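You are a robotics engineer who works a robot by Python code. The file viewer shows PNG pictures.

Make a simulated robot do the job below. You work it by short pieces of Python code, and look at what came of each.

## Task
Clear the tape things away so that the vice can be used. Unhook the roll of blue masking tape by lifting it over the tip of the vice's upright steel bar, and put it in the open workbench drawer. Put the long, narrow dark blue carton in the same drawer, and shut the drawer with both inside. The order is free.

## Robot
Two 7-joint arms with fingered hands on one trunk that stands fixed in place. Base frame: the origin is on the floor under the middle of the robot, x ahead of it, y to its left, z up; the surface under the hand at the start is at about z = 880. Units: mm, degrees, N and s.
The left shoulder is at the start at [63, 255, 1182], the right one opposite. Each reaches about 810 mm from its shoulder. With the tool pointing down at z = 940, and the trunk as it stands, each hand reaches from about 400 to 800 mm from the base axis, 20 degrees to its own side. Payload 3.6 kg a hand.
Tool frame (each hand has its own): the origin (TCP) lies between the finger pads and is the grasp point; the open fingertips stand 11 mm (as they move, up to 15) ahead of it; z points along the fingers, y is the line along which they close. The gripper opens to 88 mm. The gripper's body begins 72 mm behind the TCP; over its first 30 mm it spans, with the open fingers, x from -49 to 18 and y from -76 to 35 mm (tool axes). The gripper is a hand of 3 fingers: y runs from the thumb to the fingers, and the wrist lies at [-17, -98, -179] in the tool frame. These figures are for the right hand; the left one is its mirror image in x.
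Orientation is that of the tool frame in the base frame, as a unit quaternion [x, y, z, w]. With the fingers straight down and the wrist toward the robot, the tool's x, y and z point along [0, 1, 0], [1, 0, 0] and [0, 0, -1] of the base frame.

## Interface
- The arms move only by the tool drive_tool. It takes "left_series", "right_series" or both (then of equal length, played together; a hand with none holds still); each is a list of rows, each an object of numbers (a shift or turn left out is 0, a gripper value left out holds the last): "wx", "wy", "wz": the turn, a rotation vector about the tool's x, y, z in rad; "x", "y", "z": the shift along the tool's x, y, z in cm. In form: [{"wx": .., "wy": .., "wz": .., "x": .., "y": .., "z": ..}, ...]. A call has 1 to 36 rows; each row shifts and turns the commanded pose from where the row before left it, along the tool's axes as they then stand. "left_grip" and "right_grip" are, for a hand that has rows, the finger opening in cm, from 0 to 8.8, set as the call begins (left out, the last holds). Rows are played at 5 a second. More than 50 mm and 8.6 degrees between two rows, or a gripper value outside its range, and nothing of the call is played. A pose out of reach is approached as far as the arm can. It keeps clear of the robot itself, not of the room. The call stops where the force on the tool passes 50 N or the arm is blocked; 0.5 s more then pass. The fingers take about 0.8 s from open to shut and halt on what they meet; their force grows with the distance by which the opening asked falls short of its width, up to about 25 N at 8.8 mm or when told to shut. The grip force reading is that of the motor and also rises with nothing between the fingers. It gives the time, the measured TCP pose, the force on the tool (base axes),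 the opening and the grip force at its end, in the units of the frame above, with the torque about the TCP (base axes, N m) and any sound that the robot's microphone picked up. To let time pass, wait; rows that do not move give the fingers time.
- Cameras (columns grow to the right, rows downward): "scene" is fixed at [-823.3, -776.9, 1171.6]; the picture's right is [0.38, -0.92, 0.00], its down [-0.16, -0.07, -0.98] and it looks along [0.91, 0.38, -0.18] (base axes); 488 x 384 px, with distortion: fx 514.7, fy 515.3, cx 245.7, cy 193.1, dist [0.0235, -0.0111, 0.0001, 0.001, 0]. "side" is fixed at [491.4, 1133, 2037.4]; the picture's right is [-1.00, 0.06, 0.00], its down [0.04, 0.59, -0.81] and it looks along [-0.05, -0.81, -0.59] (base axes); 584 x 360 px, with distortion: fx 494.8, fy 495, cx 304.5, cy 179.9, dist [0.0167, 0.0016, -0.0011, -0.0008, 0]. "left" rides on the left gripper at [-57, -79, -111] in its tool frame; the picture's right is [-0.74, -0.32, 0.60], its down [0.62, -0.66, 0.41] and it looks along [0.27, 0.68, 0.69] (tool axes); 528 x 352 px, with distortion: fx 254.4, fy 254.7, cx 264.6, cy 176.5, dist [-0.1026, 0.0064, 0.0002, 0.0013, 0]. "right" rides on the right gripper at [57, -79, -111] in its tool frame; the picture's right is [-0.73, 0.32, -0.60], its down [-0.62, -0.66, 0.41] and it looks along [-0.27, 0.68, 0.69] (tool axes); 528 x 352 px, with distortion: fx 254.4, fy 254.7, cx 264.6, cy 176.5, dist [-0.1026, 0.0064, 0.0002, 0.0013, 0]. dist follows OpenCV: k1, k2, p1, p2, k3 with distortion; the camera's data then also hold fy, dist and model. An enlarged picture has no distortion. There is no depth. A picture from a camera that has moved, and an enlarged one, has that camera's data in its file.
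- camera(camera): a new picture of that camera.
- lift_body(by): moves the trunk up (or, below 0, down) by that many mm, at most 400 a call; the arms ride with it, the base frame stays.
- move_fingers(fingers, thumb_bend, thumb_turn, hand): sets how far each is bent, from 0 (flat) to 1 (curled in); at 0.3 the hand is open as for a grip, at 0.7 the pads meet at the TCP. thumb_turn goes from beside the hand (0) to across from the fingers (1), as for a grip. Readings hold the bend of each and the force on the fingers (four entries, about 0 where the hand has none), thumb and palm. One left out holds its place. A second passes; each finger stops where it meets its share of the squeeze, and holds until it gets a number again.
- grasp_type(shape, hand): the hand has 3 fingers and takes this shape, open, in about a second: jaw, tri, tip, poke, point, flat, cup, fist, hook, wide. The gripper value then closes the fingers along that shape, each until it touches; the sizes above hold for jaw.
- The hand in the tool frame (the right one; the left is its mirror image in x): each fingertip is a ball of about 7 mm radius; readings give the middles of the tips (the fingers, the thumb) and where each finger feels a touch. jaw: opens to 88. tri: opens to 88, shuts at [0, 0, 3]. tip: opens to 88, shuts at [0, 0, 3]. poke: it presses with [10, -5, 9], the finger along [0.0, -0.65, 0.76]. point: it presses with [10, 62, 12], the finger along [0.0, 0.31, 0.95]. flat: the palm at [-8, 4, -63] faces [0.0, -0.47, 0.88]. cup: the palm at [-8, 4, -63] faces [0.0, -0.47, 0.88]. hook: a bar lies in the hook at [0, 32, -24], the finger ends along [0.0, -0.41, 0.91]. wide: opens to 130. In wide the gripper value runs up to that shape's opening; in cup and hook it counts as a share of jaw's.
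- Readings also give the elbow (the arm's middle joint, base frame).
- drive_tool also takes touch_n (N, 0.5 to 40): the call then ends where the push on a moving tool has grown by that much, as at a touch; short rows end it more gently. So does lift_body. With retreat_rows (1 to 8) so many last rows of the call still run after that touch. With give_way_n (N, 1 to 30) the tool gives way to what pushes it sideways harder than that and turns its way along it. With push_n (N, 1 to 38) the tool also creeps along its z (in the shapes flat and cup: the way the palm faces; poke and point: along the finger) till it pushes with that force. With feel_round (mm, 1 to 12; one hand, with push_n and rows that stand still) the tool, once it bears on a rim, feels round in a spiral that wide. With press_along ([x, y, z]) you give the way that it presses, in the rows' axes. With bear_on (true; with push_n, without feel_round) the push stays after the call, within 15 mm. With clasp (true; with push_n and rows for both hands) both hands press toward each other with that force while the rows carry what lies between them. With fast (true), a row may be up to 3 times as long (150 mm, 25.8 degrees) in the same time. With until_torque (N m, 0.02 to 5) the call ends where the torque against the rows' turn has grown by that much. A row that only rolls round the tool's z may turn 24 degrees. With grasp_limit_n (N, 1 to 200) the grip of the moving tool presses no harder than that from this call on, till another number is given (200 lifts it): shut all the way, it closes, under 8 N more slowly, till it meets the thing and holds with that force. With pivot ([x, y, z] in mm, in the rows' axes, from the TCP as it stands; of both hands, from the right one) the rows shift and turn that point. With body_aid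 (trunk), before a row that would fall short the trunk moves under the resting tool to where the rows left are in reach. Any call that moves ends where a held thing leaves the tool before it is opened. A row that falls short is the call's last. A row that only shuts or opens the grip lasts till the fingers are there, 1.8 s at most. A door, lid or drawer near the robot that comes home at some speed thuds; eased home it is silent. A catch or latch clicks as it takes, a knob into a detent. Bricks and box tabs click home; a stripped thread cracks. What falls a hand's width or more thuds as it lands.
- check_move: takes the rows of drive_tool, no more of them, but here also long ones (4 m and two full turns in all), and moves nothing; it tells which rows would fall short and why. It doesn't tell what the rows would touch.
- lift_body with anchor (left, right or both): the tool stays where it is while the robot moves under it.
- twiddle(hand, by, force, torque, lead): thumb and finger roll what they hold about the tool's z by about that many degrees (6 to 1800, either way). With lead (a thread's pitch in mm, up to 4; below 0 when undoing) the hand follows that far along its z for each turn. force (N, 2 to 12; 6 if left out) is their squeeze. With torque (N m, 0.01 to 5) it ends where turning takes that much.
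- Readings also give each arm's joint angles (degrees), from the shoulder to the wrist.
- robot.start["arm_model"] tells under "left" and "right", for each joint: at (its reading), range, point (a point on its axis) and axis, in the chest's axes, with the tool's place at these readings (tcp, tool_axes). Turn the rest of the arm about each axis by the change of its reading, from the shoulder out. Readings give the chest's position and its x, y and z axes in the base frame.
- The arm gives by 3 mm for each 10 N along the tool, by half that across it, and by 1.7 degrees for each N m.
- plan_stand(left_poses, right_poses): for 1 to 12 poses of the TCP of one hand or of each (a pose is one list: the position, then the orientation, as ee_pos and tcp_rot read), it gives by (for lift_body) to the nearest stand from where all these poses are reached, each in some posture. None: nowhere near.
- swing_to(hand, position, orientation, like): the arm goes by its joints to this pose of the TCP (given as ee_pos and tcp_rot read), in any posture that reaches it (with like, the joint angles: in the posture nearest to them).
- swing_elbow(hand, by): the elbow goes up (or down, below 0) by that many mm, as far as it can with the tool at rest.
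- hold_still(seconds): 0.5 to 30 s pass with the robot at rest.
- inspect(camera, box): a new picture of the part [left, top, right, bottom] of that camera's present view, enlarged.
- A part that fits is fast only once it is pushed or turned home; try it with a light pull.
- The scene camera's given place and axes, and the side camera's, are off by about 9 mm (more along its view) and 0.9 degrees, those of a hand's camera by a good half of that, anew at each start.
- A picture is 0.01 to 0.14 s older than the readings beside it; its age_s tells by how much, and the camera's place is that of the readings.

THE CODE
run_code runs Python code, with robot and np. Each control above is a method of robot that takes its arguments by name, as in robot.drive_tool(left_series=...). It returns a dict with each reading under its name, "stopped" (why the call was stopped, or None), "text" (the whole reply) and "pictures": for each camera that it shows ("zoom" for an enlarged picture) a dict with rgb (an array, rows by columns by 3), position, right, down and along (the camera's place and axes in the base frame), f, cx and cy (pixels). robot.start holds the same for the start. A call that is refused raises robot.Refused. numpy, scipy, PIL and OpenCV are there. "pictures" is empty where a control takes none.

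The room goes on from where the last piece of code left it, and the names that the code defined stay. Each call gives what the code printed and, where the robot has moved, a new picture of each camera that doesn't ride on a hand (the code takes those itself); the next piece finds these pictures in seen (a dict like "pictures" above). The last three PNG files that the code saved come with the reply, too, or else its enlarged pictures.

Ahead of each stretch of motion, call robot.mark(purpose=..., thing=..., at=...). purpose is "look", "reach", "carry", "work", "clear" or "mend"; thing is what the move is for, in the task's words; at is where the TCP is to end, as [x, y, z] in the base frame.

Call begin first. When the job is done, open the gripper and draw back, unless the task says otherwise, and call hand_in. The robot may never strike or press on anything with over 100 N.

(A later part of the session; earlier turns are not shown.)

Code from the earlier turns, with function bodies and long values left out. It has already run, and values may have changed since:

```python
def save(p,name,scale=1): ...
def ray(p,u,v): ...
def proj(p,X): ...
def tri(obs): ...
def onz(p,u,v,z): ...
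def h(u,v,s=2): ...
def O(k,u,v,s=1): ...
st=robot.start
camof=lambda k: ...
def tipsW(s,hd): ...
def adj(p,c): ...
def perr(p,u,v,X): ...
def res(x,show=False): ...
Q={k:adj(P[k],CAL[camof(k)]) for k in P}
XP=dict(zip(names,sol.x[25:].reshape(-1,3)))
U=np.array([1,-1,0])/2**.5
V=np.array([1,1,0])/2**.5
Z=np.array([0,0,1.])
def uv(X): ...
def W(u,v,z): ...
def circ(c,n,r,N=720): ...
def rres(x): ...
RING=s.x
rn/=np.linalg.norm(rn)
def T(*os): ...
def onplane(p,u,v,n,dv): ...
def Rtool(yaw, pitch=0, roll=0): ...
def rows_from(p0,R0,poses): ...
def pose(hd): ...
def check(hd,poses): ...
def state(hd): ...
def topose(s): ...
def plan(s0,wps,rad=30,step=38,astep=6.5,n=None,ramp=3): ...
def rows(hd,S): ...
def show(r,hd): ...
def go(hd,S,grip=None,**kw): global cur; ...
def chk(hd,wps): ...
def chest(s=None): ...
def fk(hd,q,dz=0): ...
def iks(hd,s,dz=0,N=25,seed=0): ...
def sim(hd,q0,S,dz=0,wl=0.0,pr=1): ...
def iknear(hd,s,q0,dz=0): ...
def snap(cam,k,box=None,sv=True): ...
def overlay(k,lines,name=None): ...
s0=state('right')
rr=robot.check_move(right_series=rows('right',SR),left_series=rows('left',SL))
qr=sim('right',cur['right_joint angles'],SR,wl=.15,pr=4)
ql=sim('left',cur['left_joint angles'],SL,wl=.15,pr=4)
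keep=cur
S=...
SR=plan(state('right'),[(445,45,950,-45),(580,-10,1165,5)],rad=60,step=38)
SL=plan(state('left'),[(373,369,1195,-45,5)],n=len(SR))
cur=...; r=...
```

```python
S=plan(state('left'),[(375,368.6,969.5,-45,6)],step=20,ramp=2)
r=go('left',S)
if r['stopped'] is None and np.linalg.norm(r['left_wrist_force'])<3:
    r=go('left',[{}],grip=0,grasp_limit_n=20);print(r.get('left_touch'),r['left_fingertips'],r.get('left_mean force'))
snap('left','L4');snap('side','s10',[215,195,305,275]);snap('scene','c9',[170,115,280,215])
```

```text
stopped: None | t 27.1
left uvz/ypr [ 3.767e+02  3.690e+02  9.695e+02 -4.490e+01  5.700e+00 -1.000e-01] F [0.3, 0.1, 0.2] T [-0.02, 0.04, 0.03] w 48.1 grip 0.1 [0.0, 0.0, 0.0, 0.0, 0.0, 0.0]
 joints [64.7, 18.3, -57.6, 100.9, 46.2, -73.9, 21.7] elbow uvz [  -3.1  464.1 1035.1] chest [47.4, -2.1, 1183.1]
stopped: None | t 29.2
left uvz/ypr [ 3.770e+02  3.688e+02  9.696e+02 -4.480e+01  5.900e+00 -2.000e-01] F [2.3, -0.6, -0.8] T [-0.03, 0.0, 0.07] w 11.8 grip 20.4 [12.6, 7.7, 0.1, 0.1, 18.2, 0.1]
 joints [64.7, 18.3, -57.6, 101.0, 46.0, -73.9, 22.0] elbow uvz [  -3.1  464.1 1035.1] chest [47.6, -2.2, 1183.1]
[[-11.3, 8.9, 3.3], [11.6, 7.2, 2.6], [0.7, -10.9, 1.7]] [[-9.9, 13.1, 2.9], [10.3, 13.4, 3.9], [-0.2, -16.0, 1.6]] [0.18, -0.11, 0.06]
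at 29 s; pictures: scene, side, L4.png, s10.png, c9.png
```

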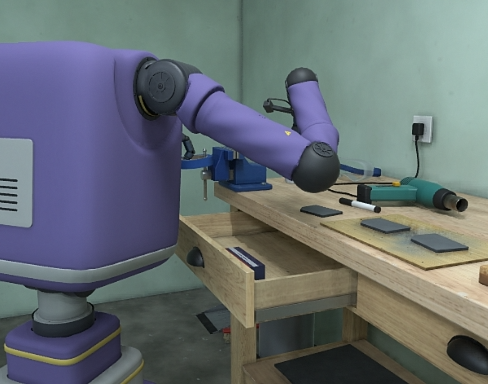

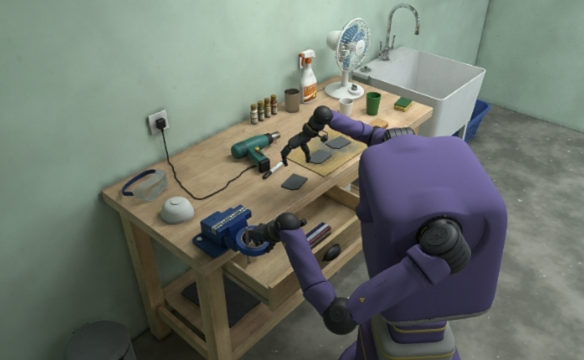

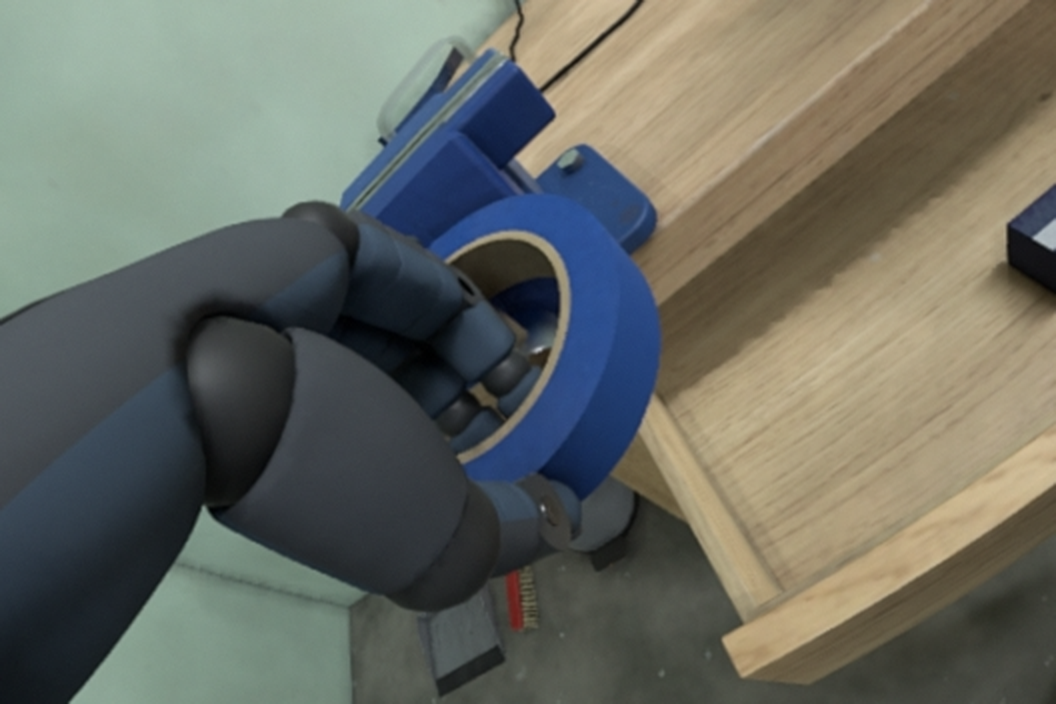

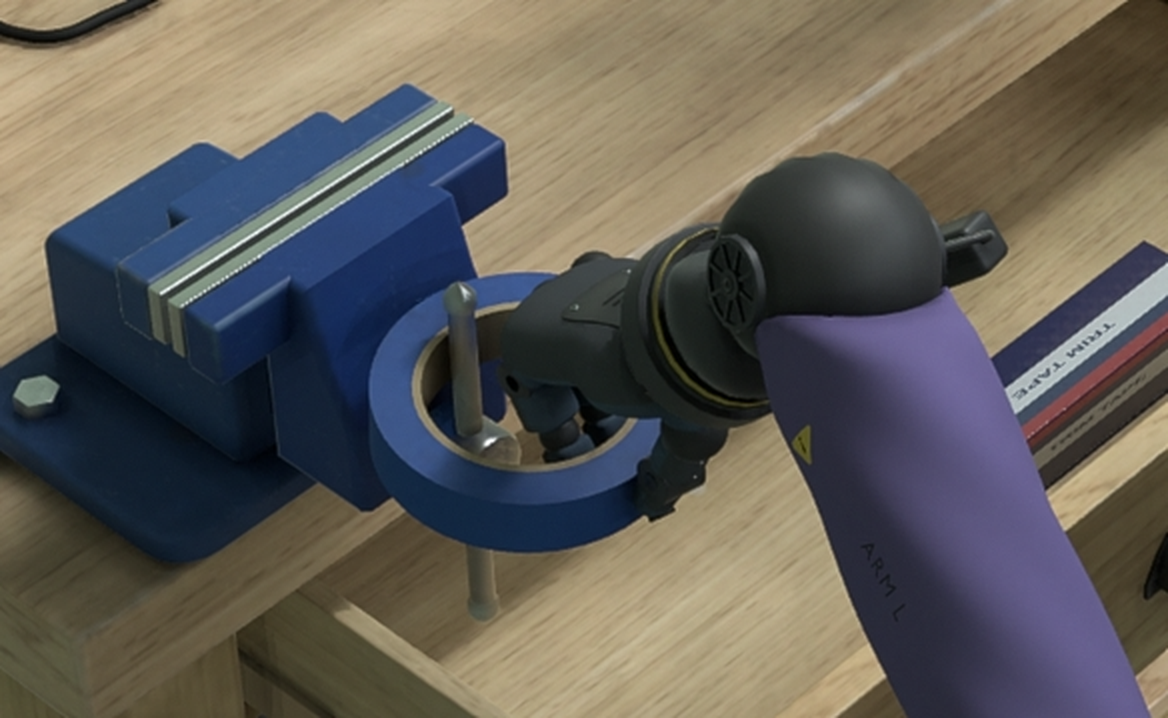

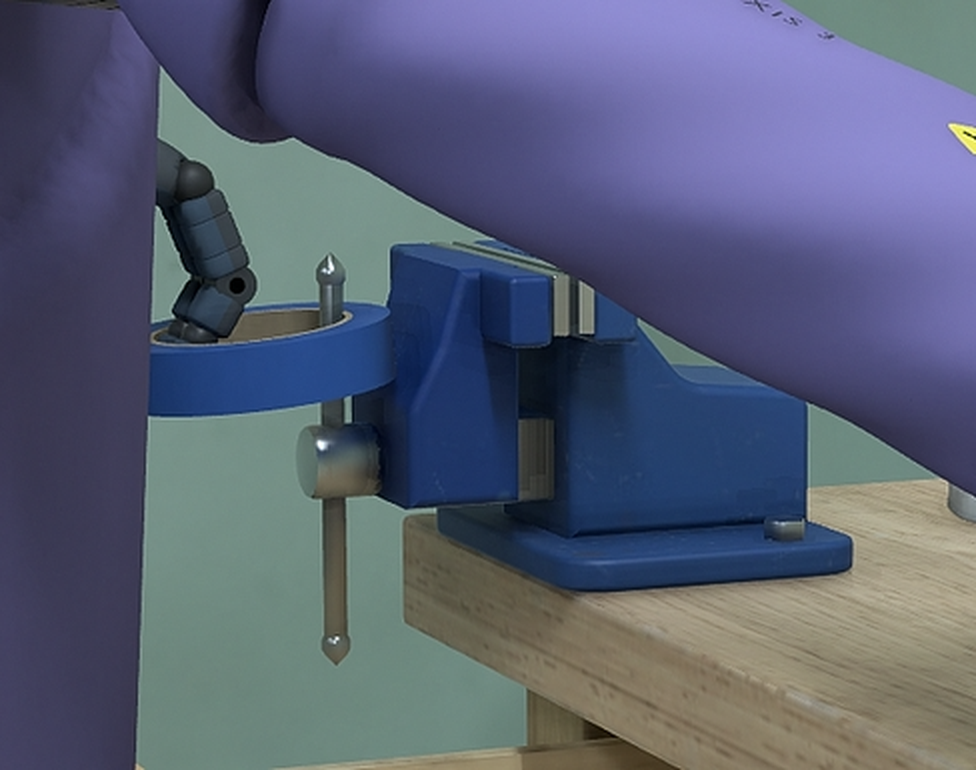

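```python
robot.mark(purpose='work',thing='roll of blue masking tape, off the upright bar',at=W(384,369,1046).round(1).tolist())
s0=state('left')
S=plan(s0,[(s0[0]+4,369,s0[2]+18,-45,6),(s0[0]+7,369,s0[2]+40,-45,5),(s0[0]+7,369,1046,-45,3)],rad=8,step=8,ramp=1)
print(len(S))
r=go('left',S,touch_n=10);print(r.get('left_touch'))
snap('left','L5');snap('side','s11',[205,175,305,275]);snap('scene','c10',[170,105,280,215])
```

```text
11
stopped: None | t 32.6
left uvz/ypr [ 383.1  368.8 1047.   -45.4    3.     0. ] F [-0.7, 0.6, -0.9] T [0.0, 0.02, -0.02] w 11.8 grip 20.0 [8.5, 10.0, 0.0, 0.0, 18.0, 0.0]
 joints [74.6, 14.1, -54.1, 97.0, 53.7, -83.7, 21.4] elbow uvz [  32.1  468.2 1079.9] chest [47.6, -2.3, 1183.1]
[[-11.0, 8.0, 2.8], [11.3, 8.2, 3.5], [0.6, -10.6, 3.3]]
at 33 s; pictures: scene, side, L5.png, s11.png, c10.png
```

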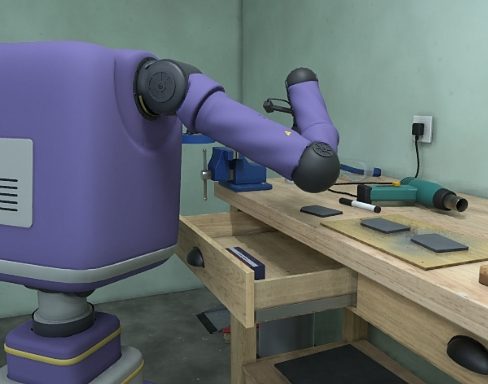

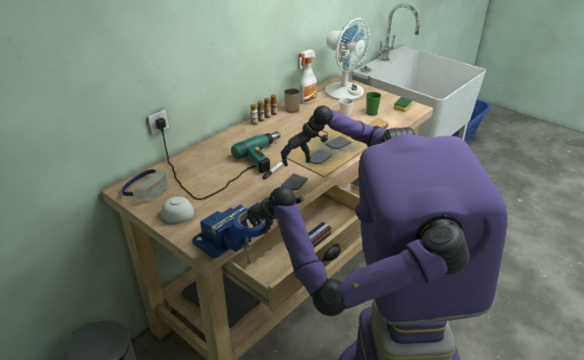

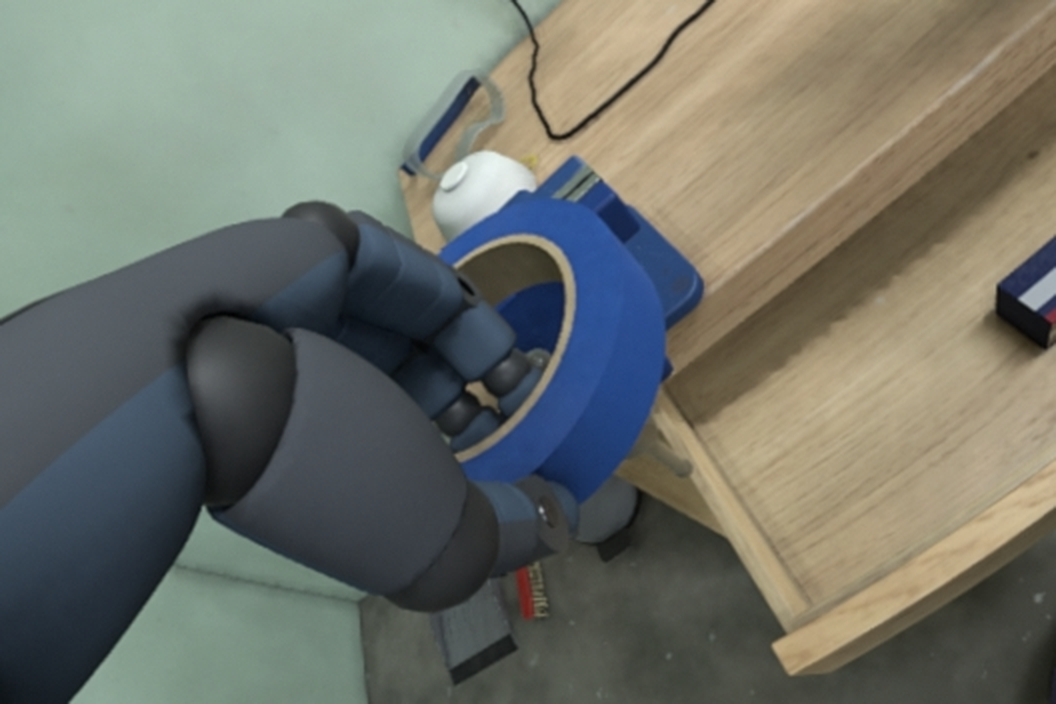

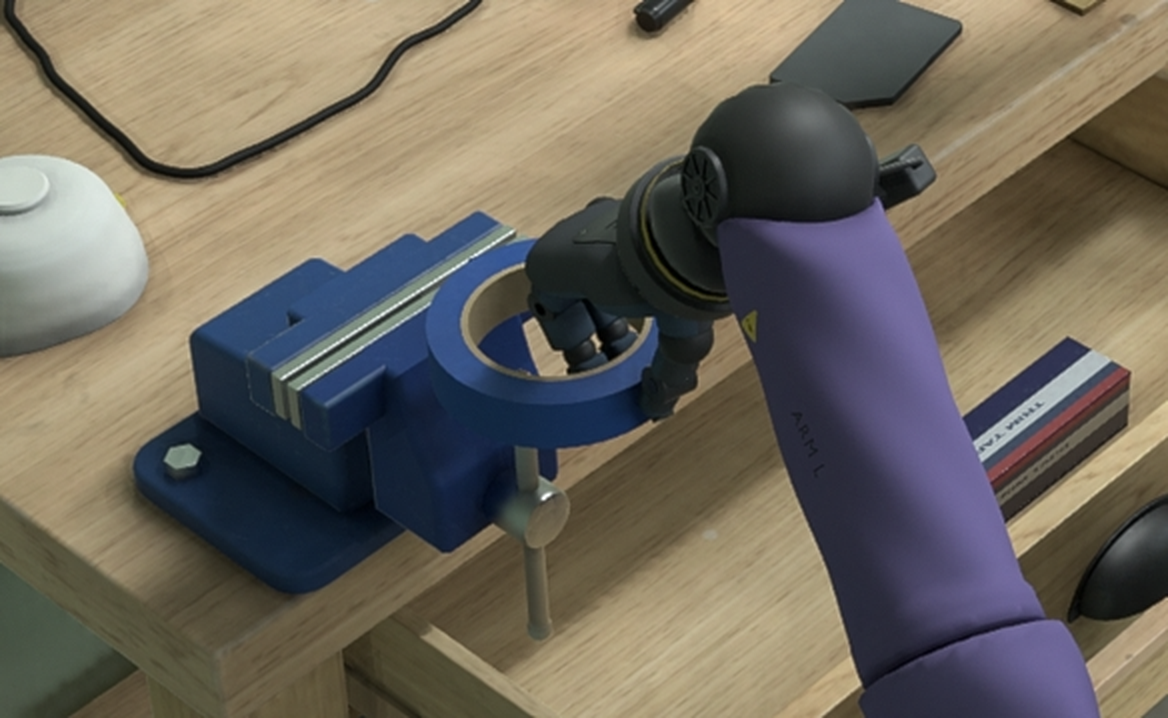

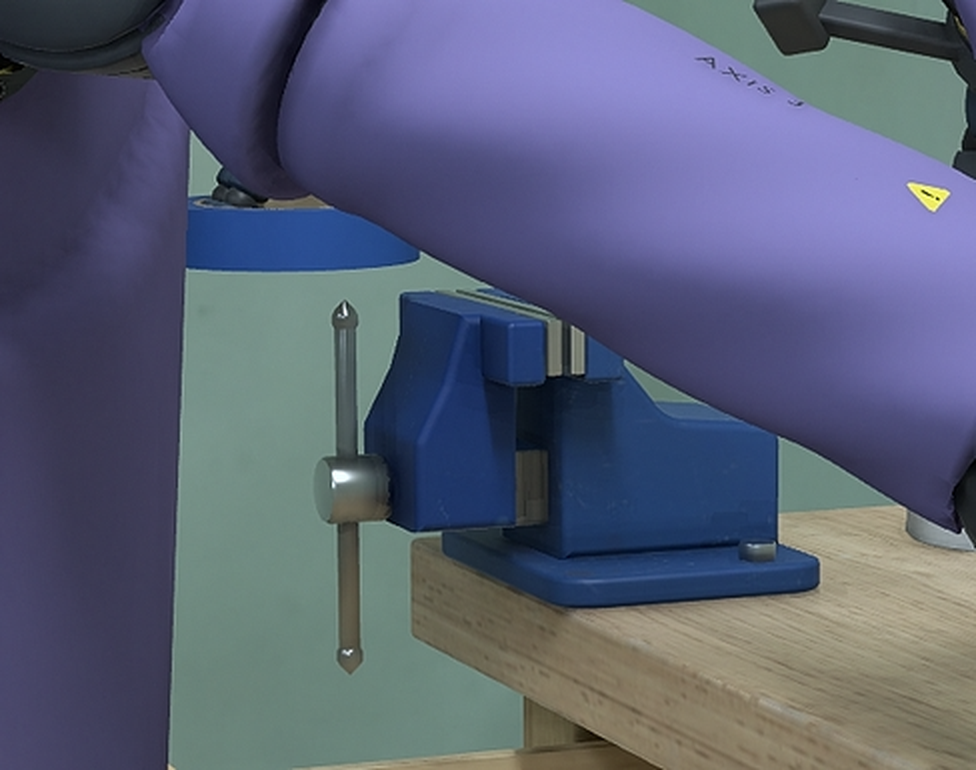

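```python
robot.mark(purpose='carry',thing='roll of blue masking tape',at=W(458,225,738).round(1).tolist())
S=plan(state('left'),[(392,225,1047,-45,2),(402,225,815,-45,2),(458,225,762,-45,2),(458,225,752,-45,2)],rad=[45,25,5],step=34)
print(len(S));rr=robot.check_move(left_series=rows('left',S));print(rr['text'])
if 'every row' in rr['text']:
    r=go('left',S);print(r.get('left_touch'))
    if r['stopped'] is None and r['left_gripper_width']>9:
        S=np.array([[458,225,z,-45,2,0] for z in (748,744,741,739,737,735,733,731)],float)
        r=go('left',S,touch_n=3);print(r.get('left_touch'))
    snap('left','L6');snap('side','s12',[215,195,335,305]);snap('scene','c11',[165,180,315,300])
```

```text
16
every row is in reach
left fingertips at the last pose, as now bent (base frame): [[488.0, -181.0, 747.0], [502.0, -167.0, 747.0], [475.0, -154.0, 748.0]]
stopped: None | t 36.4
left uvz/ypr [ 4.589e+02  2.266e+02  7.506e+02 -4.480e+01  2.100e+00  2.000e-01] F [-0.1, -0.2, -1.0] T [0.03, 0.03, 0.0] w 11.8 grip 20.1 [9.2, 10.4, 0.0, 0.0, 18.6, 0.0]
 joints [58.9, -8.7, -86.6, 59.6, 30.3, -45.5, 37.0] elbow uvz [ 87.4 344.4 999.4] chest [46.5, -2.0, 1183.2]
[[-11.5, 8.3, 2.3], [11.3, 9.4, 2.1], [0.3, -11.0, 2.9]]
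stopped: stopped in row 7 (left hand): the force on the tool changed by as much as was asked; the commanded pose now lies on the row's line, as far along as the tool got | t 38.2
left uvz/ypr [ 4.588e+02  2.254e+02  7.385e+02 -4.480e+01  2.100e+00  2.000e-01] F [-0.5, -0.6, -0.9] T [0.0, 0.03, 0.01] w 11.9 grip 19.7 [9.7, 10.7, 0.0, 0.0, 19.4, 0.1]
 joints [57.7, -9.6, -86.8, 57.0, 29.5, -43.6, 36.6] elbow uvz [ 89.2 335.9 991.5] chest [46.5, -2.0, 1183.1]
[[-10.8, 8.0, 2.6], [11.1, 8.3, 2.7], [1.0, -11.2, 3.5]]
at 38 s; pictures: scene, side, L6.png, s12.png, c11.png
```

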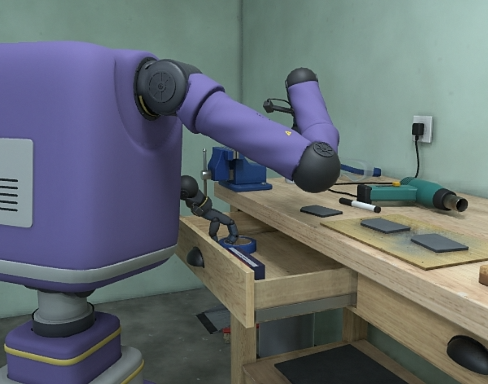

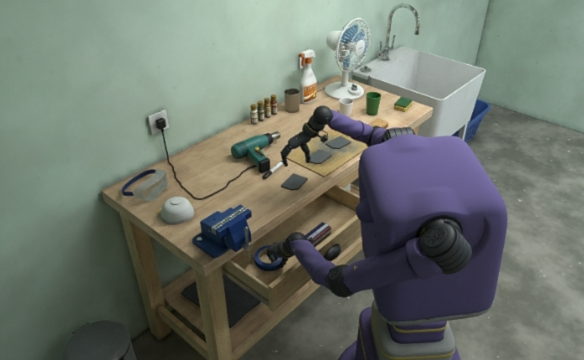

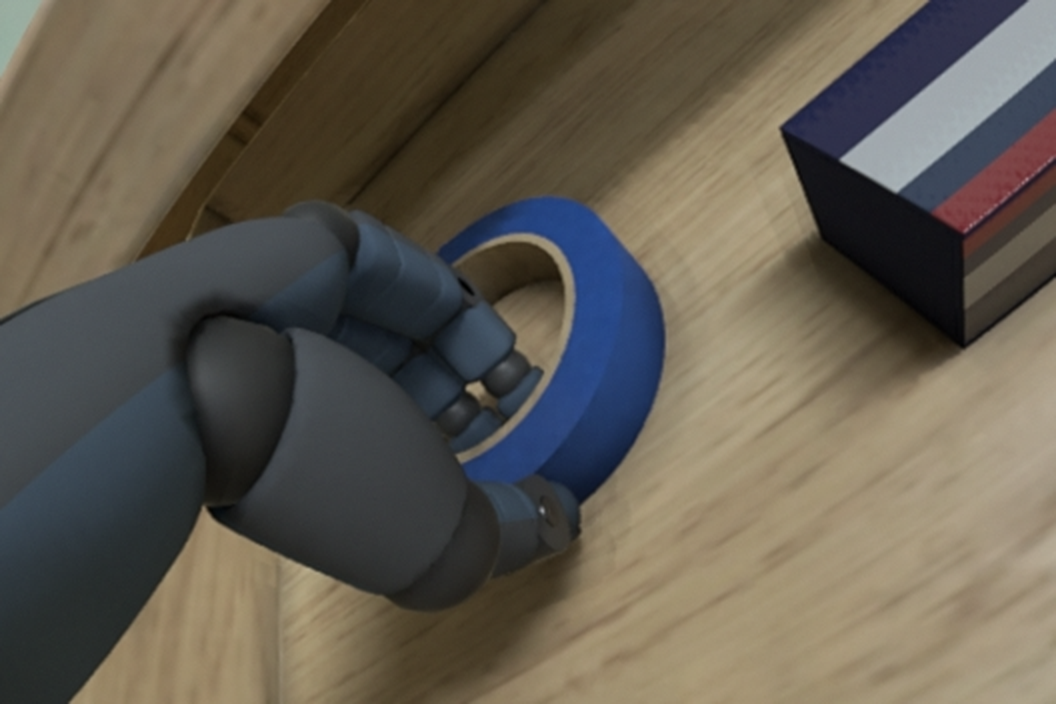

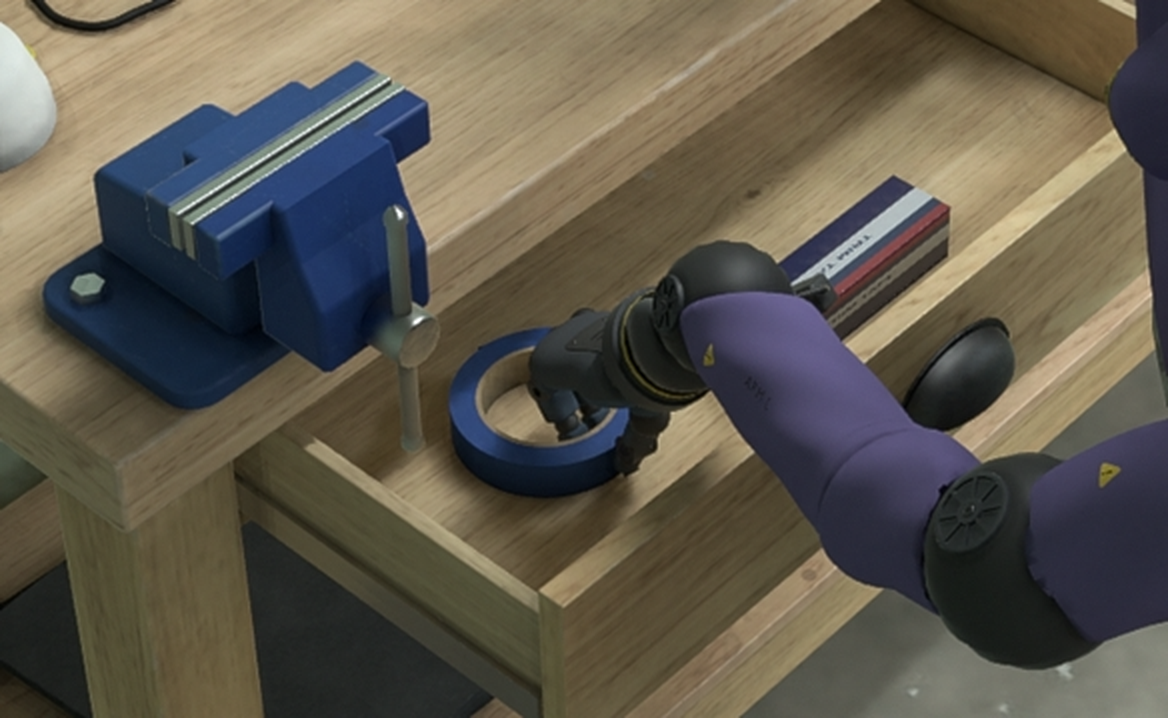

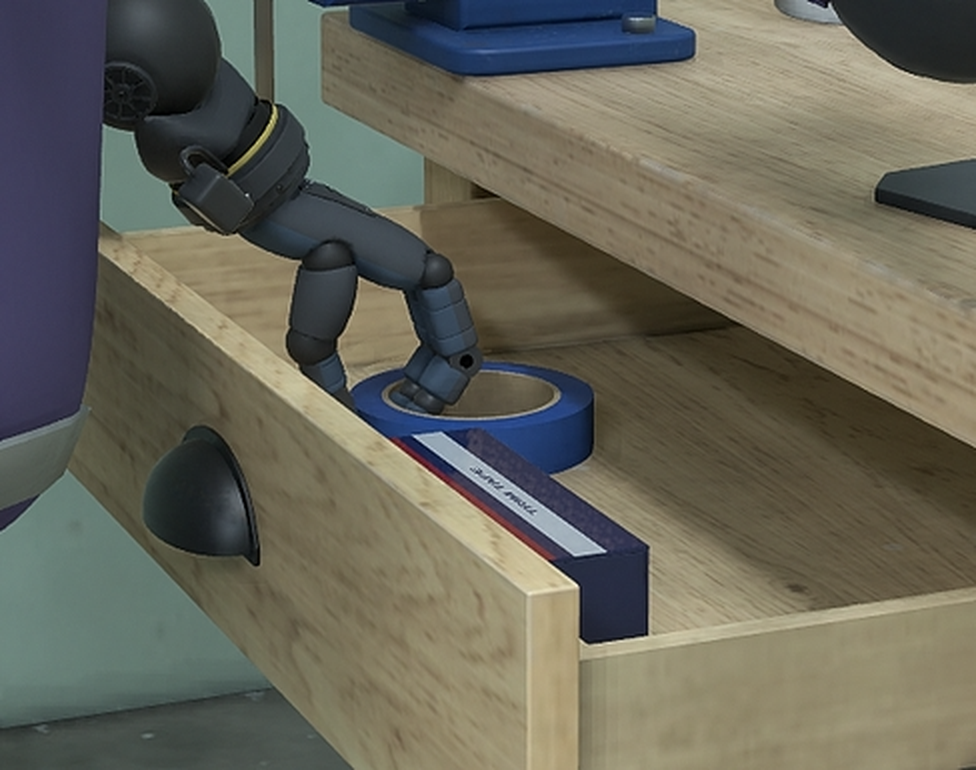

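```python
wps=[(457,225,778,-45,2),(425,228,878,-45,4),(258,272,872,-45,28),(262,275,780,-45,35),(274,275,746,-45,35)]
rr=chk('left',wps+[(400,275,746,-45,35),(500,275,746,-45,35),(535,275,746,-45,35)])
if 'every row' in rr['text']:
    robot.mark(purpose='clear',thing='roll of blue masking tape',at=W(425,228,878).round(1).tolist())
    r=go('left',[{}],grip=8.8,grasp_limit_n=200)
    robot.mark(purpose='reach',thing='workbench drawer',at=W(274,275,746).round(1).tolist())
    S=plan(state('left'),wps,rad=[12,45,45,20],step=32);print(len(S))
    r=go('left',S);print(r['left_fingertips'],uv(tipsW(r,'left')))
    snap('left','L7');snap('side','s13',[205,190,365,330]);snap('scene','c12',[160,170,330,330])
```

```text
every row is in reach
left fingertips at the last pose, as now bent (base frame): [[574.0, -200.0, 750.0], [588.0, -186.0, 750.0], [564.0, -176.0, 735.0]]
stopped: None | t 39.7
left uvz/ypr [ 4.582e+02  2.254e+02  7.382e+02 -4.480e+01  1.900e+00 -3.000e-01] F [-0.6, -0.2, 0.1] T [0.0, 0.0, 0.01] w 82.3 grip 0.0 [0.0, 0.0, 0.0, 0.0, 0.0, 0.0]
 joints [57.7, -9.6, -86.6, 56.8, 30.3, -43.5, 36.1] elbow uvz [ 89.2 335.9 991.5] chest [46.5, -2.0, 1183.2]
16
stopped: None | t 43.9
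left uvz/ypr [275.4 275.4 745.6 -45.   35.   -0. ] F [0.1, -0.7, -0.4] T [0.0, 0.0, 0.01] w 82.2 grip 0.1 [0.0, 0.0, 0.0, 0.1, 0.0, 0.0]
 joints [24.6, 32.1, -73.7, 103.7, -44.4, -24.1, 77.2] elbow uvz [-166.2  390.3  917.6] chest [45.8, -1.2, 1183.4]
[[-10.0, 50.4, 3.9], [10.2, 50.9, 3.5], [-0.3, -51.0, 1.1]] [[318.9 265.4 771.3]
 [319.1 285.6 771.9]
 [234.3 275.1 715.4]]
at 44 s; pictures: scene, side, L7.png, s13.png, c12.png
```

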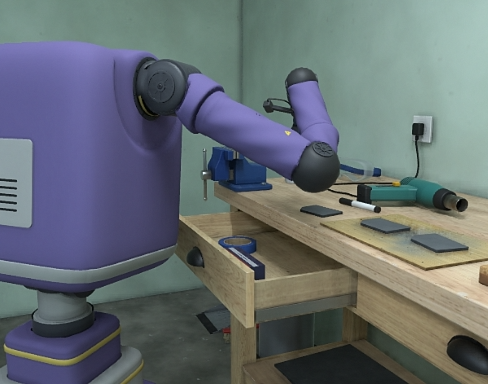

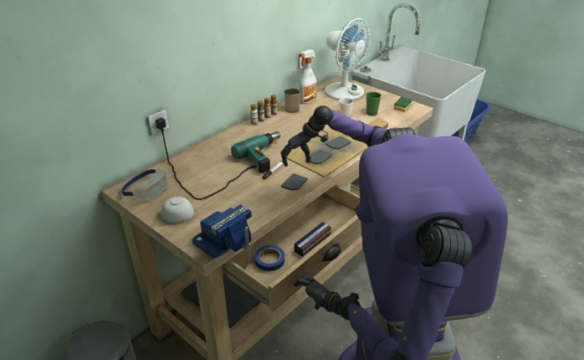

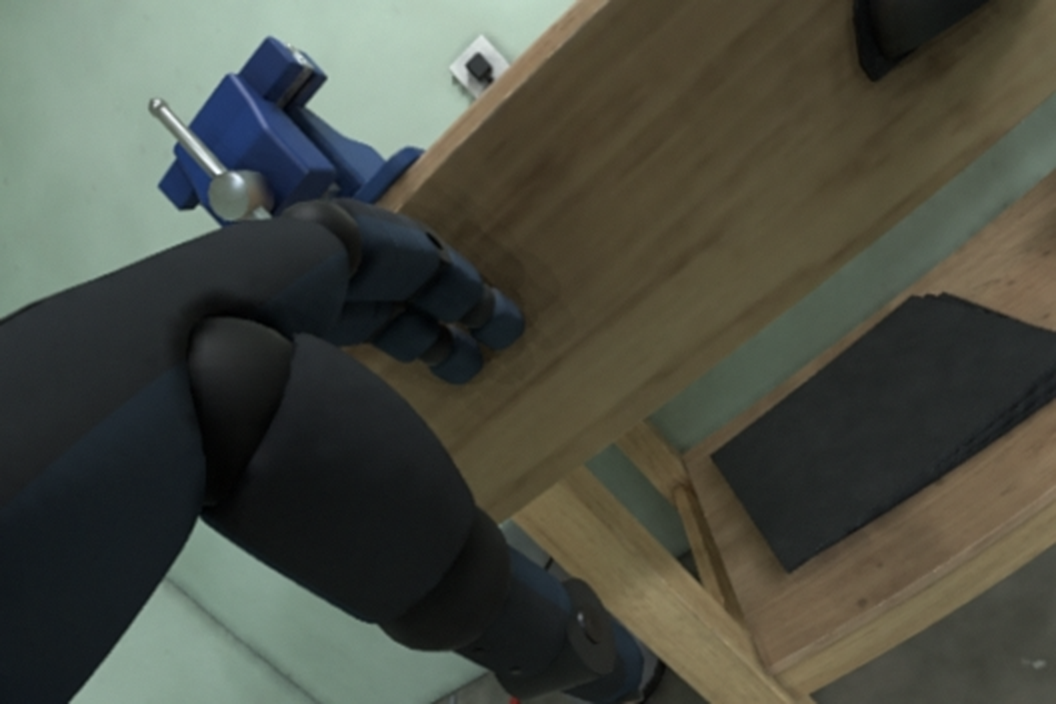

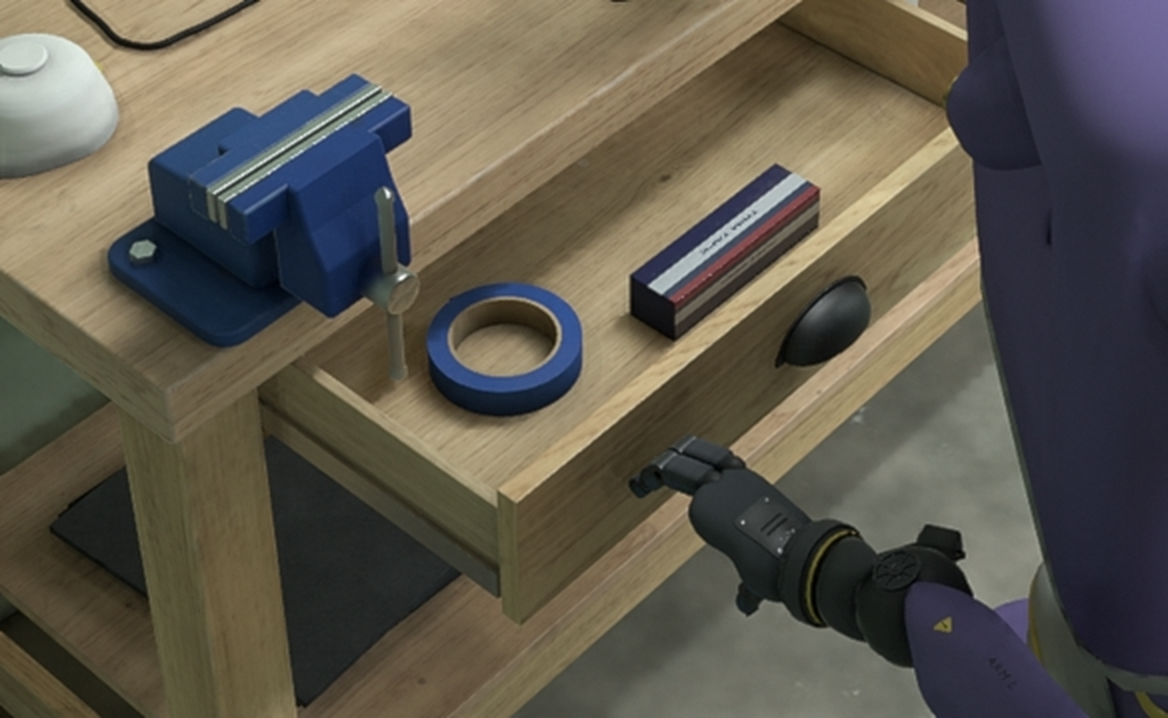

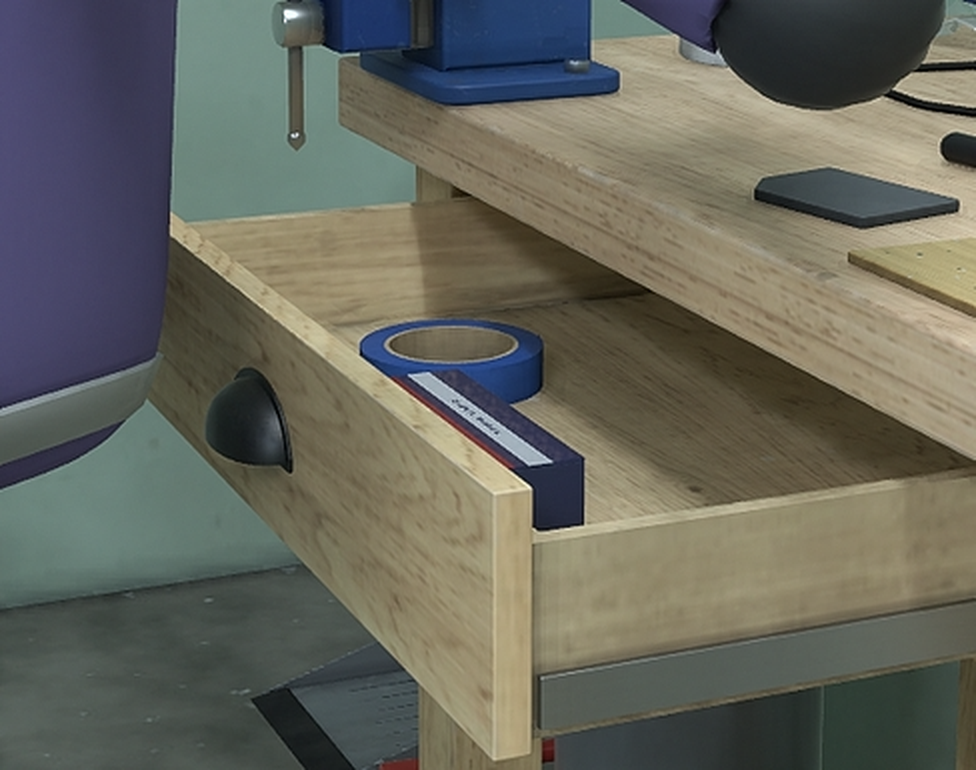

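```python
robot.mark(purpose='work',thing='workbench drawer',at=W(523,275,745).round(1).tolist())
S=plan(state('left'),[(495,275,745,-45,35)],step=16,ramp=4);print(len(S))
r=go('left',S);print(r['left_fingertips'],uv(tipsW(r,'left')),r.get('left_touch'));print([l for l in r['text'].split('\n') if 'sound' in l or 'hear' in l])
snap('left','L8');snap('side','s14',[195,190,355,330]);snap('scene','c13',[170,170,400,350])
```

```text
18
stopped: None | t 47.9
left uvz/ypr [492.6 274.8 744.  -45.1  35.4  -0. ] F [-4.8, 6.5, 0.8] T [-0.16, -0.15, 0.01] w 82.2 grip 0.0 [3.8, 4.4, 0.1, 0.1, 0.0, 0.0]
 joints [42.8, -5.1, -69.1, 51.4, -47.4, -9.4, 83.7] elbow uvz [ 39.9 321.  939.9] chest [45.4, -1.3, 1183.7]
[[-10.2, 52.1, 4.3], [10.1, 51.9, 4.9], [-0.3, -51.0, 1.1]] [[537.5 264.5 770.7]
 [537.7 284.8 770.1]
 [451.6 274.6 713.6]] [[-8.5, 58.2, 9.9], [9.6, 56.8, 9.4], None]
[]
at 48 s; pictures: scene, side, L8.png, s14.png, c13.png
```

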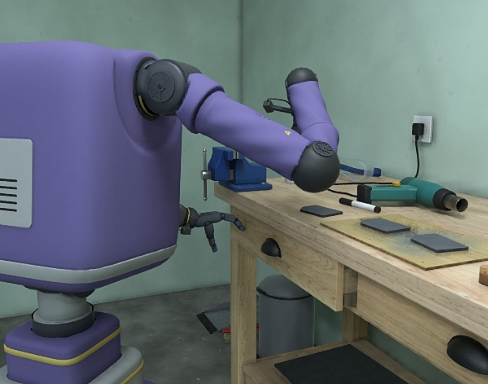

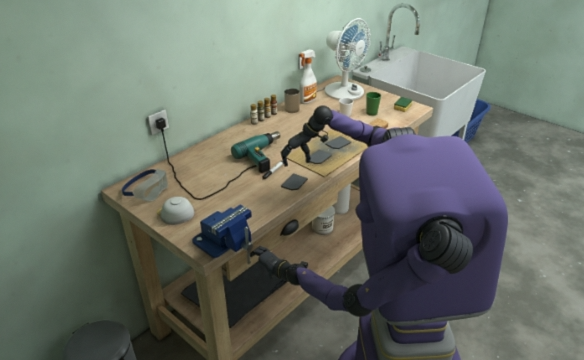

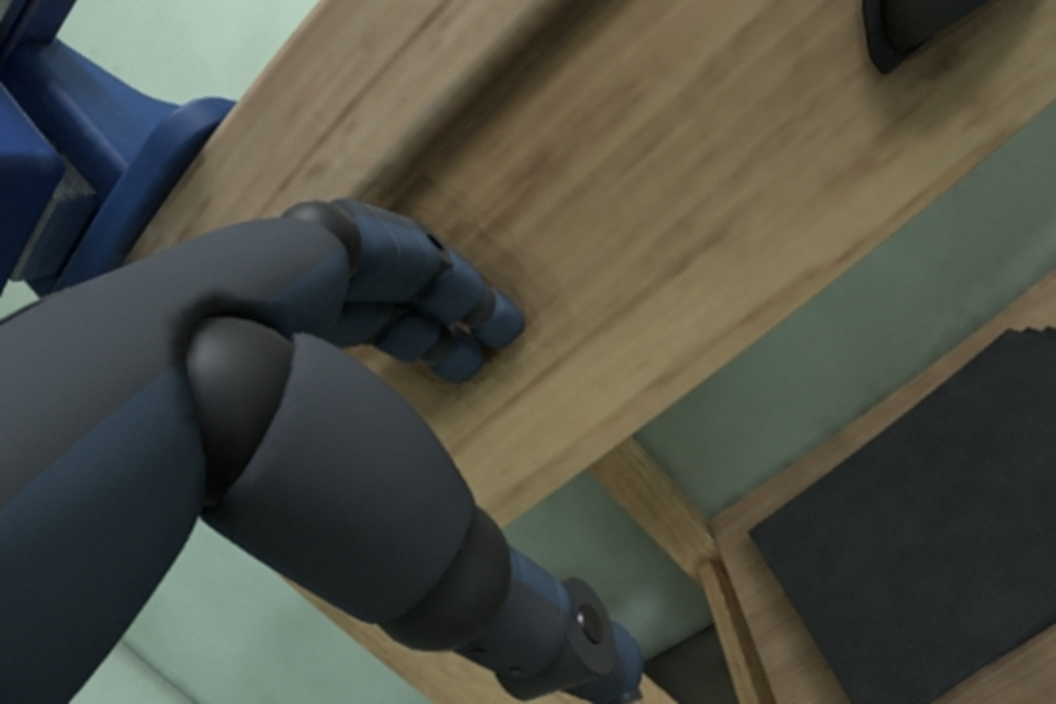

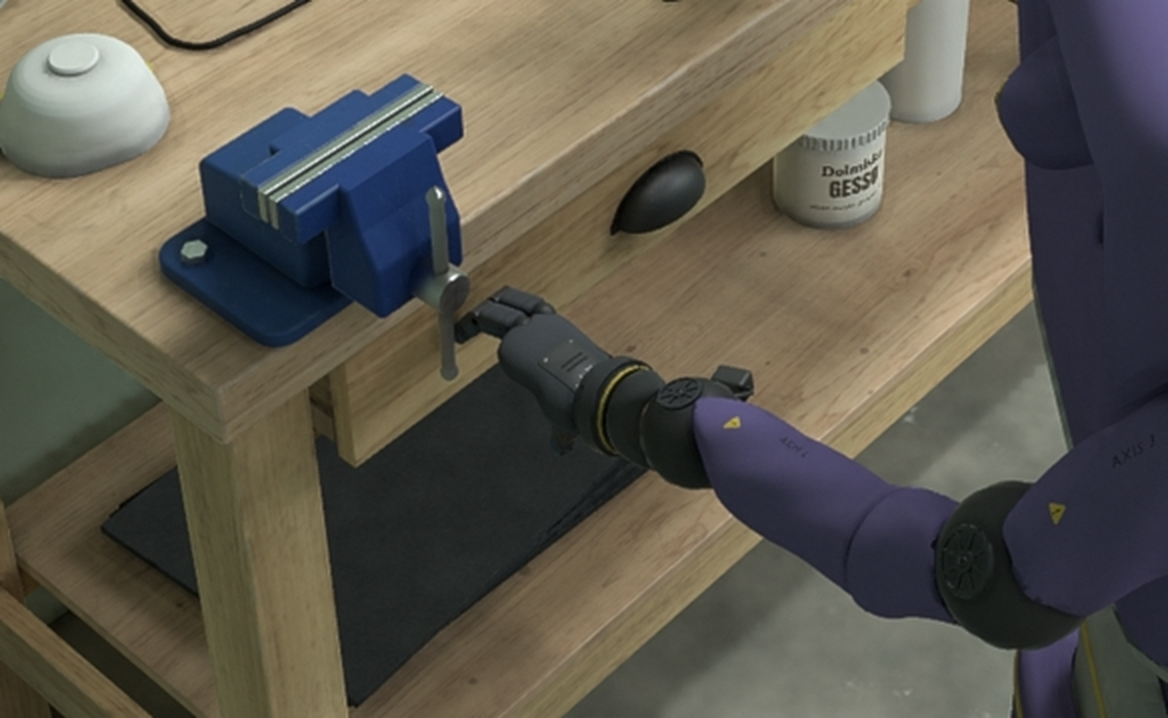

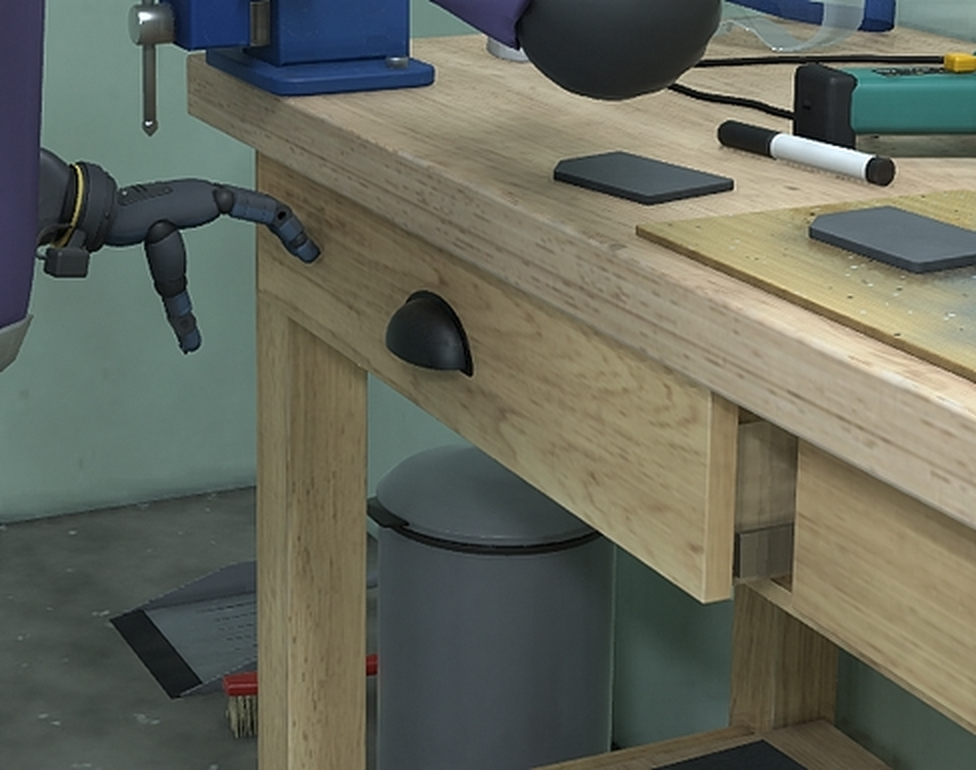

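```python
print([onplane(Q['c13'],*h(*p),V,275) for p in [(190,178),(228,186),(255,192),(284,205),(320,255)]])
print('front corner',onplane(Q['c13'],*h(703,602),Z,711.6),'neighbour',onplane(Q['c13'],*h(793,612),Z,711.6))
s0=state('left')
d=Rtool(-45,35).inv().apply(U)*0.4
rw=[dict(x=float(d[0]),y=float(d[1]),z=float(d[2])) for i in range(11)]
print(robot.check_move(left_series=rw)['text'])
r=go('left',rw,touch_n=9);print(uv(tipsW(r,'left')),r.get('left_touch'));print(r['text'][:300],[k for k in r if not k.startswith(('left','right'))])
snap('side','s15',[195,190,355,330]);snap('scene','c14',[170,170,400,350]);snap('scene','c15',[315,250,395,330])
```

```text
[array([452.4, 275. , 833.3]), array([480.4, 275. , 825.1]), array([500.6, 275. , 819. ]), array([522.5, 275. , 807.6]), array([550.1, 275. , 768.3])]
front corner [ 541.9 -242.8  711.6] neighbour [ 576.5 -270.9  711.6]
every row is in reach
left fingertips at the last pose, as now bent (base frame): [[599.0, -226.0, 772.0], [613.0, -211.0, 772.0], [545.0, -157.0, 715.0]]
stopped: stopped in row 11 (left hand): the force on the tool changed by as much as was asked; the commanded pose now lies on the row's line, as far along as the tool got | t 51.1
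left uvz/ypr [ 5.310e+02  2.756e+02  7.424e+02 -4.520e+01  3.560e+01  1.000e-01] F [-1.9, 4.8, 0.5] T [-0.1, -0.05, 0.06] w 82.3 grip 0.0 [1.6, 2.8, 0.0, 0.0, 0.0, 0.0]
 joints [55.2, -16.8, -93.0, 26.0, -91.3, -13.9, 155.4] elbow uvz [100.2 293.8 992.8] chest [45.4, -1.8, 1184.0]
[[574.9 265.2 770.6]
 [574.8 286.  769.3]
 [490.1 275.4 711.8]] [[-7.4, 57.7, 9.3], [10.2, 58.5, 9.2], None]
clock: 51.1
left_ee_pos: [570.3, -180.6, 742.4]
left_tcp_rot: [0.88, 0.363, 0.117, 0.282]
left_wrist_force: [-1.9, 4.8, 0.5]
left_torque: [-0.1, -0.05, 0.06]
left_gripper_width: 82.3
left_finger_force: 0.0
left_shape: jaw
left_bend: [0.29, 0.35, 0.97]
left_finger forces: [1.6, 2.8, 0.0, 0.0, 0.0, 0. ['stopped', 'text', 'clock', 'trunk travel left (down, up)', 'chest position', 'chest axes', 'heard', 'stopped in row 11 (left hand)', 'pictures']
at 51 s; pictures: scene, side, s15.png, c14.png, c15.png
```

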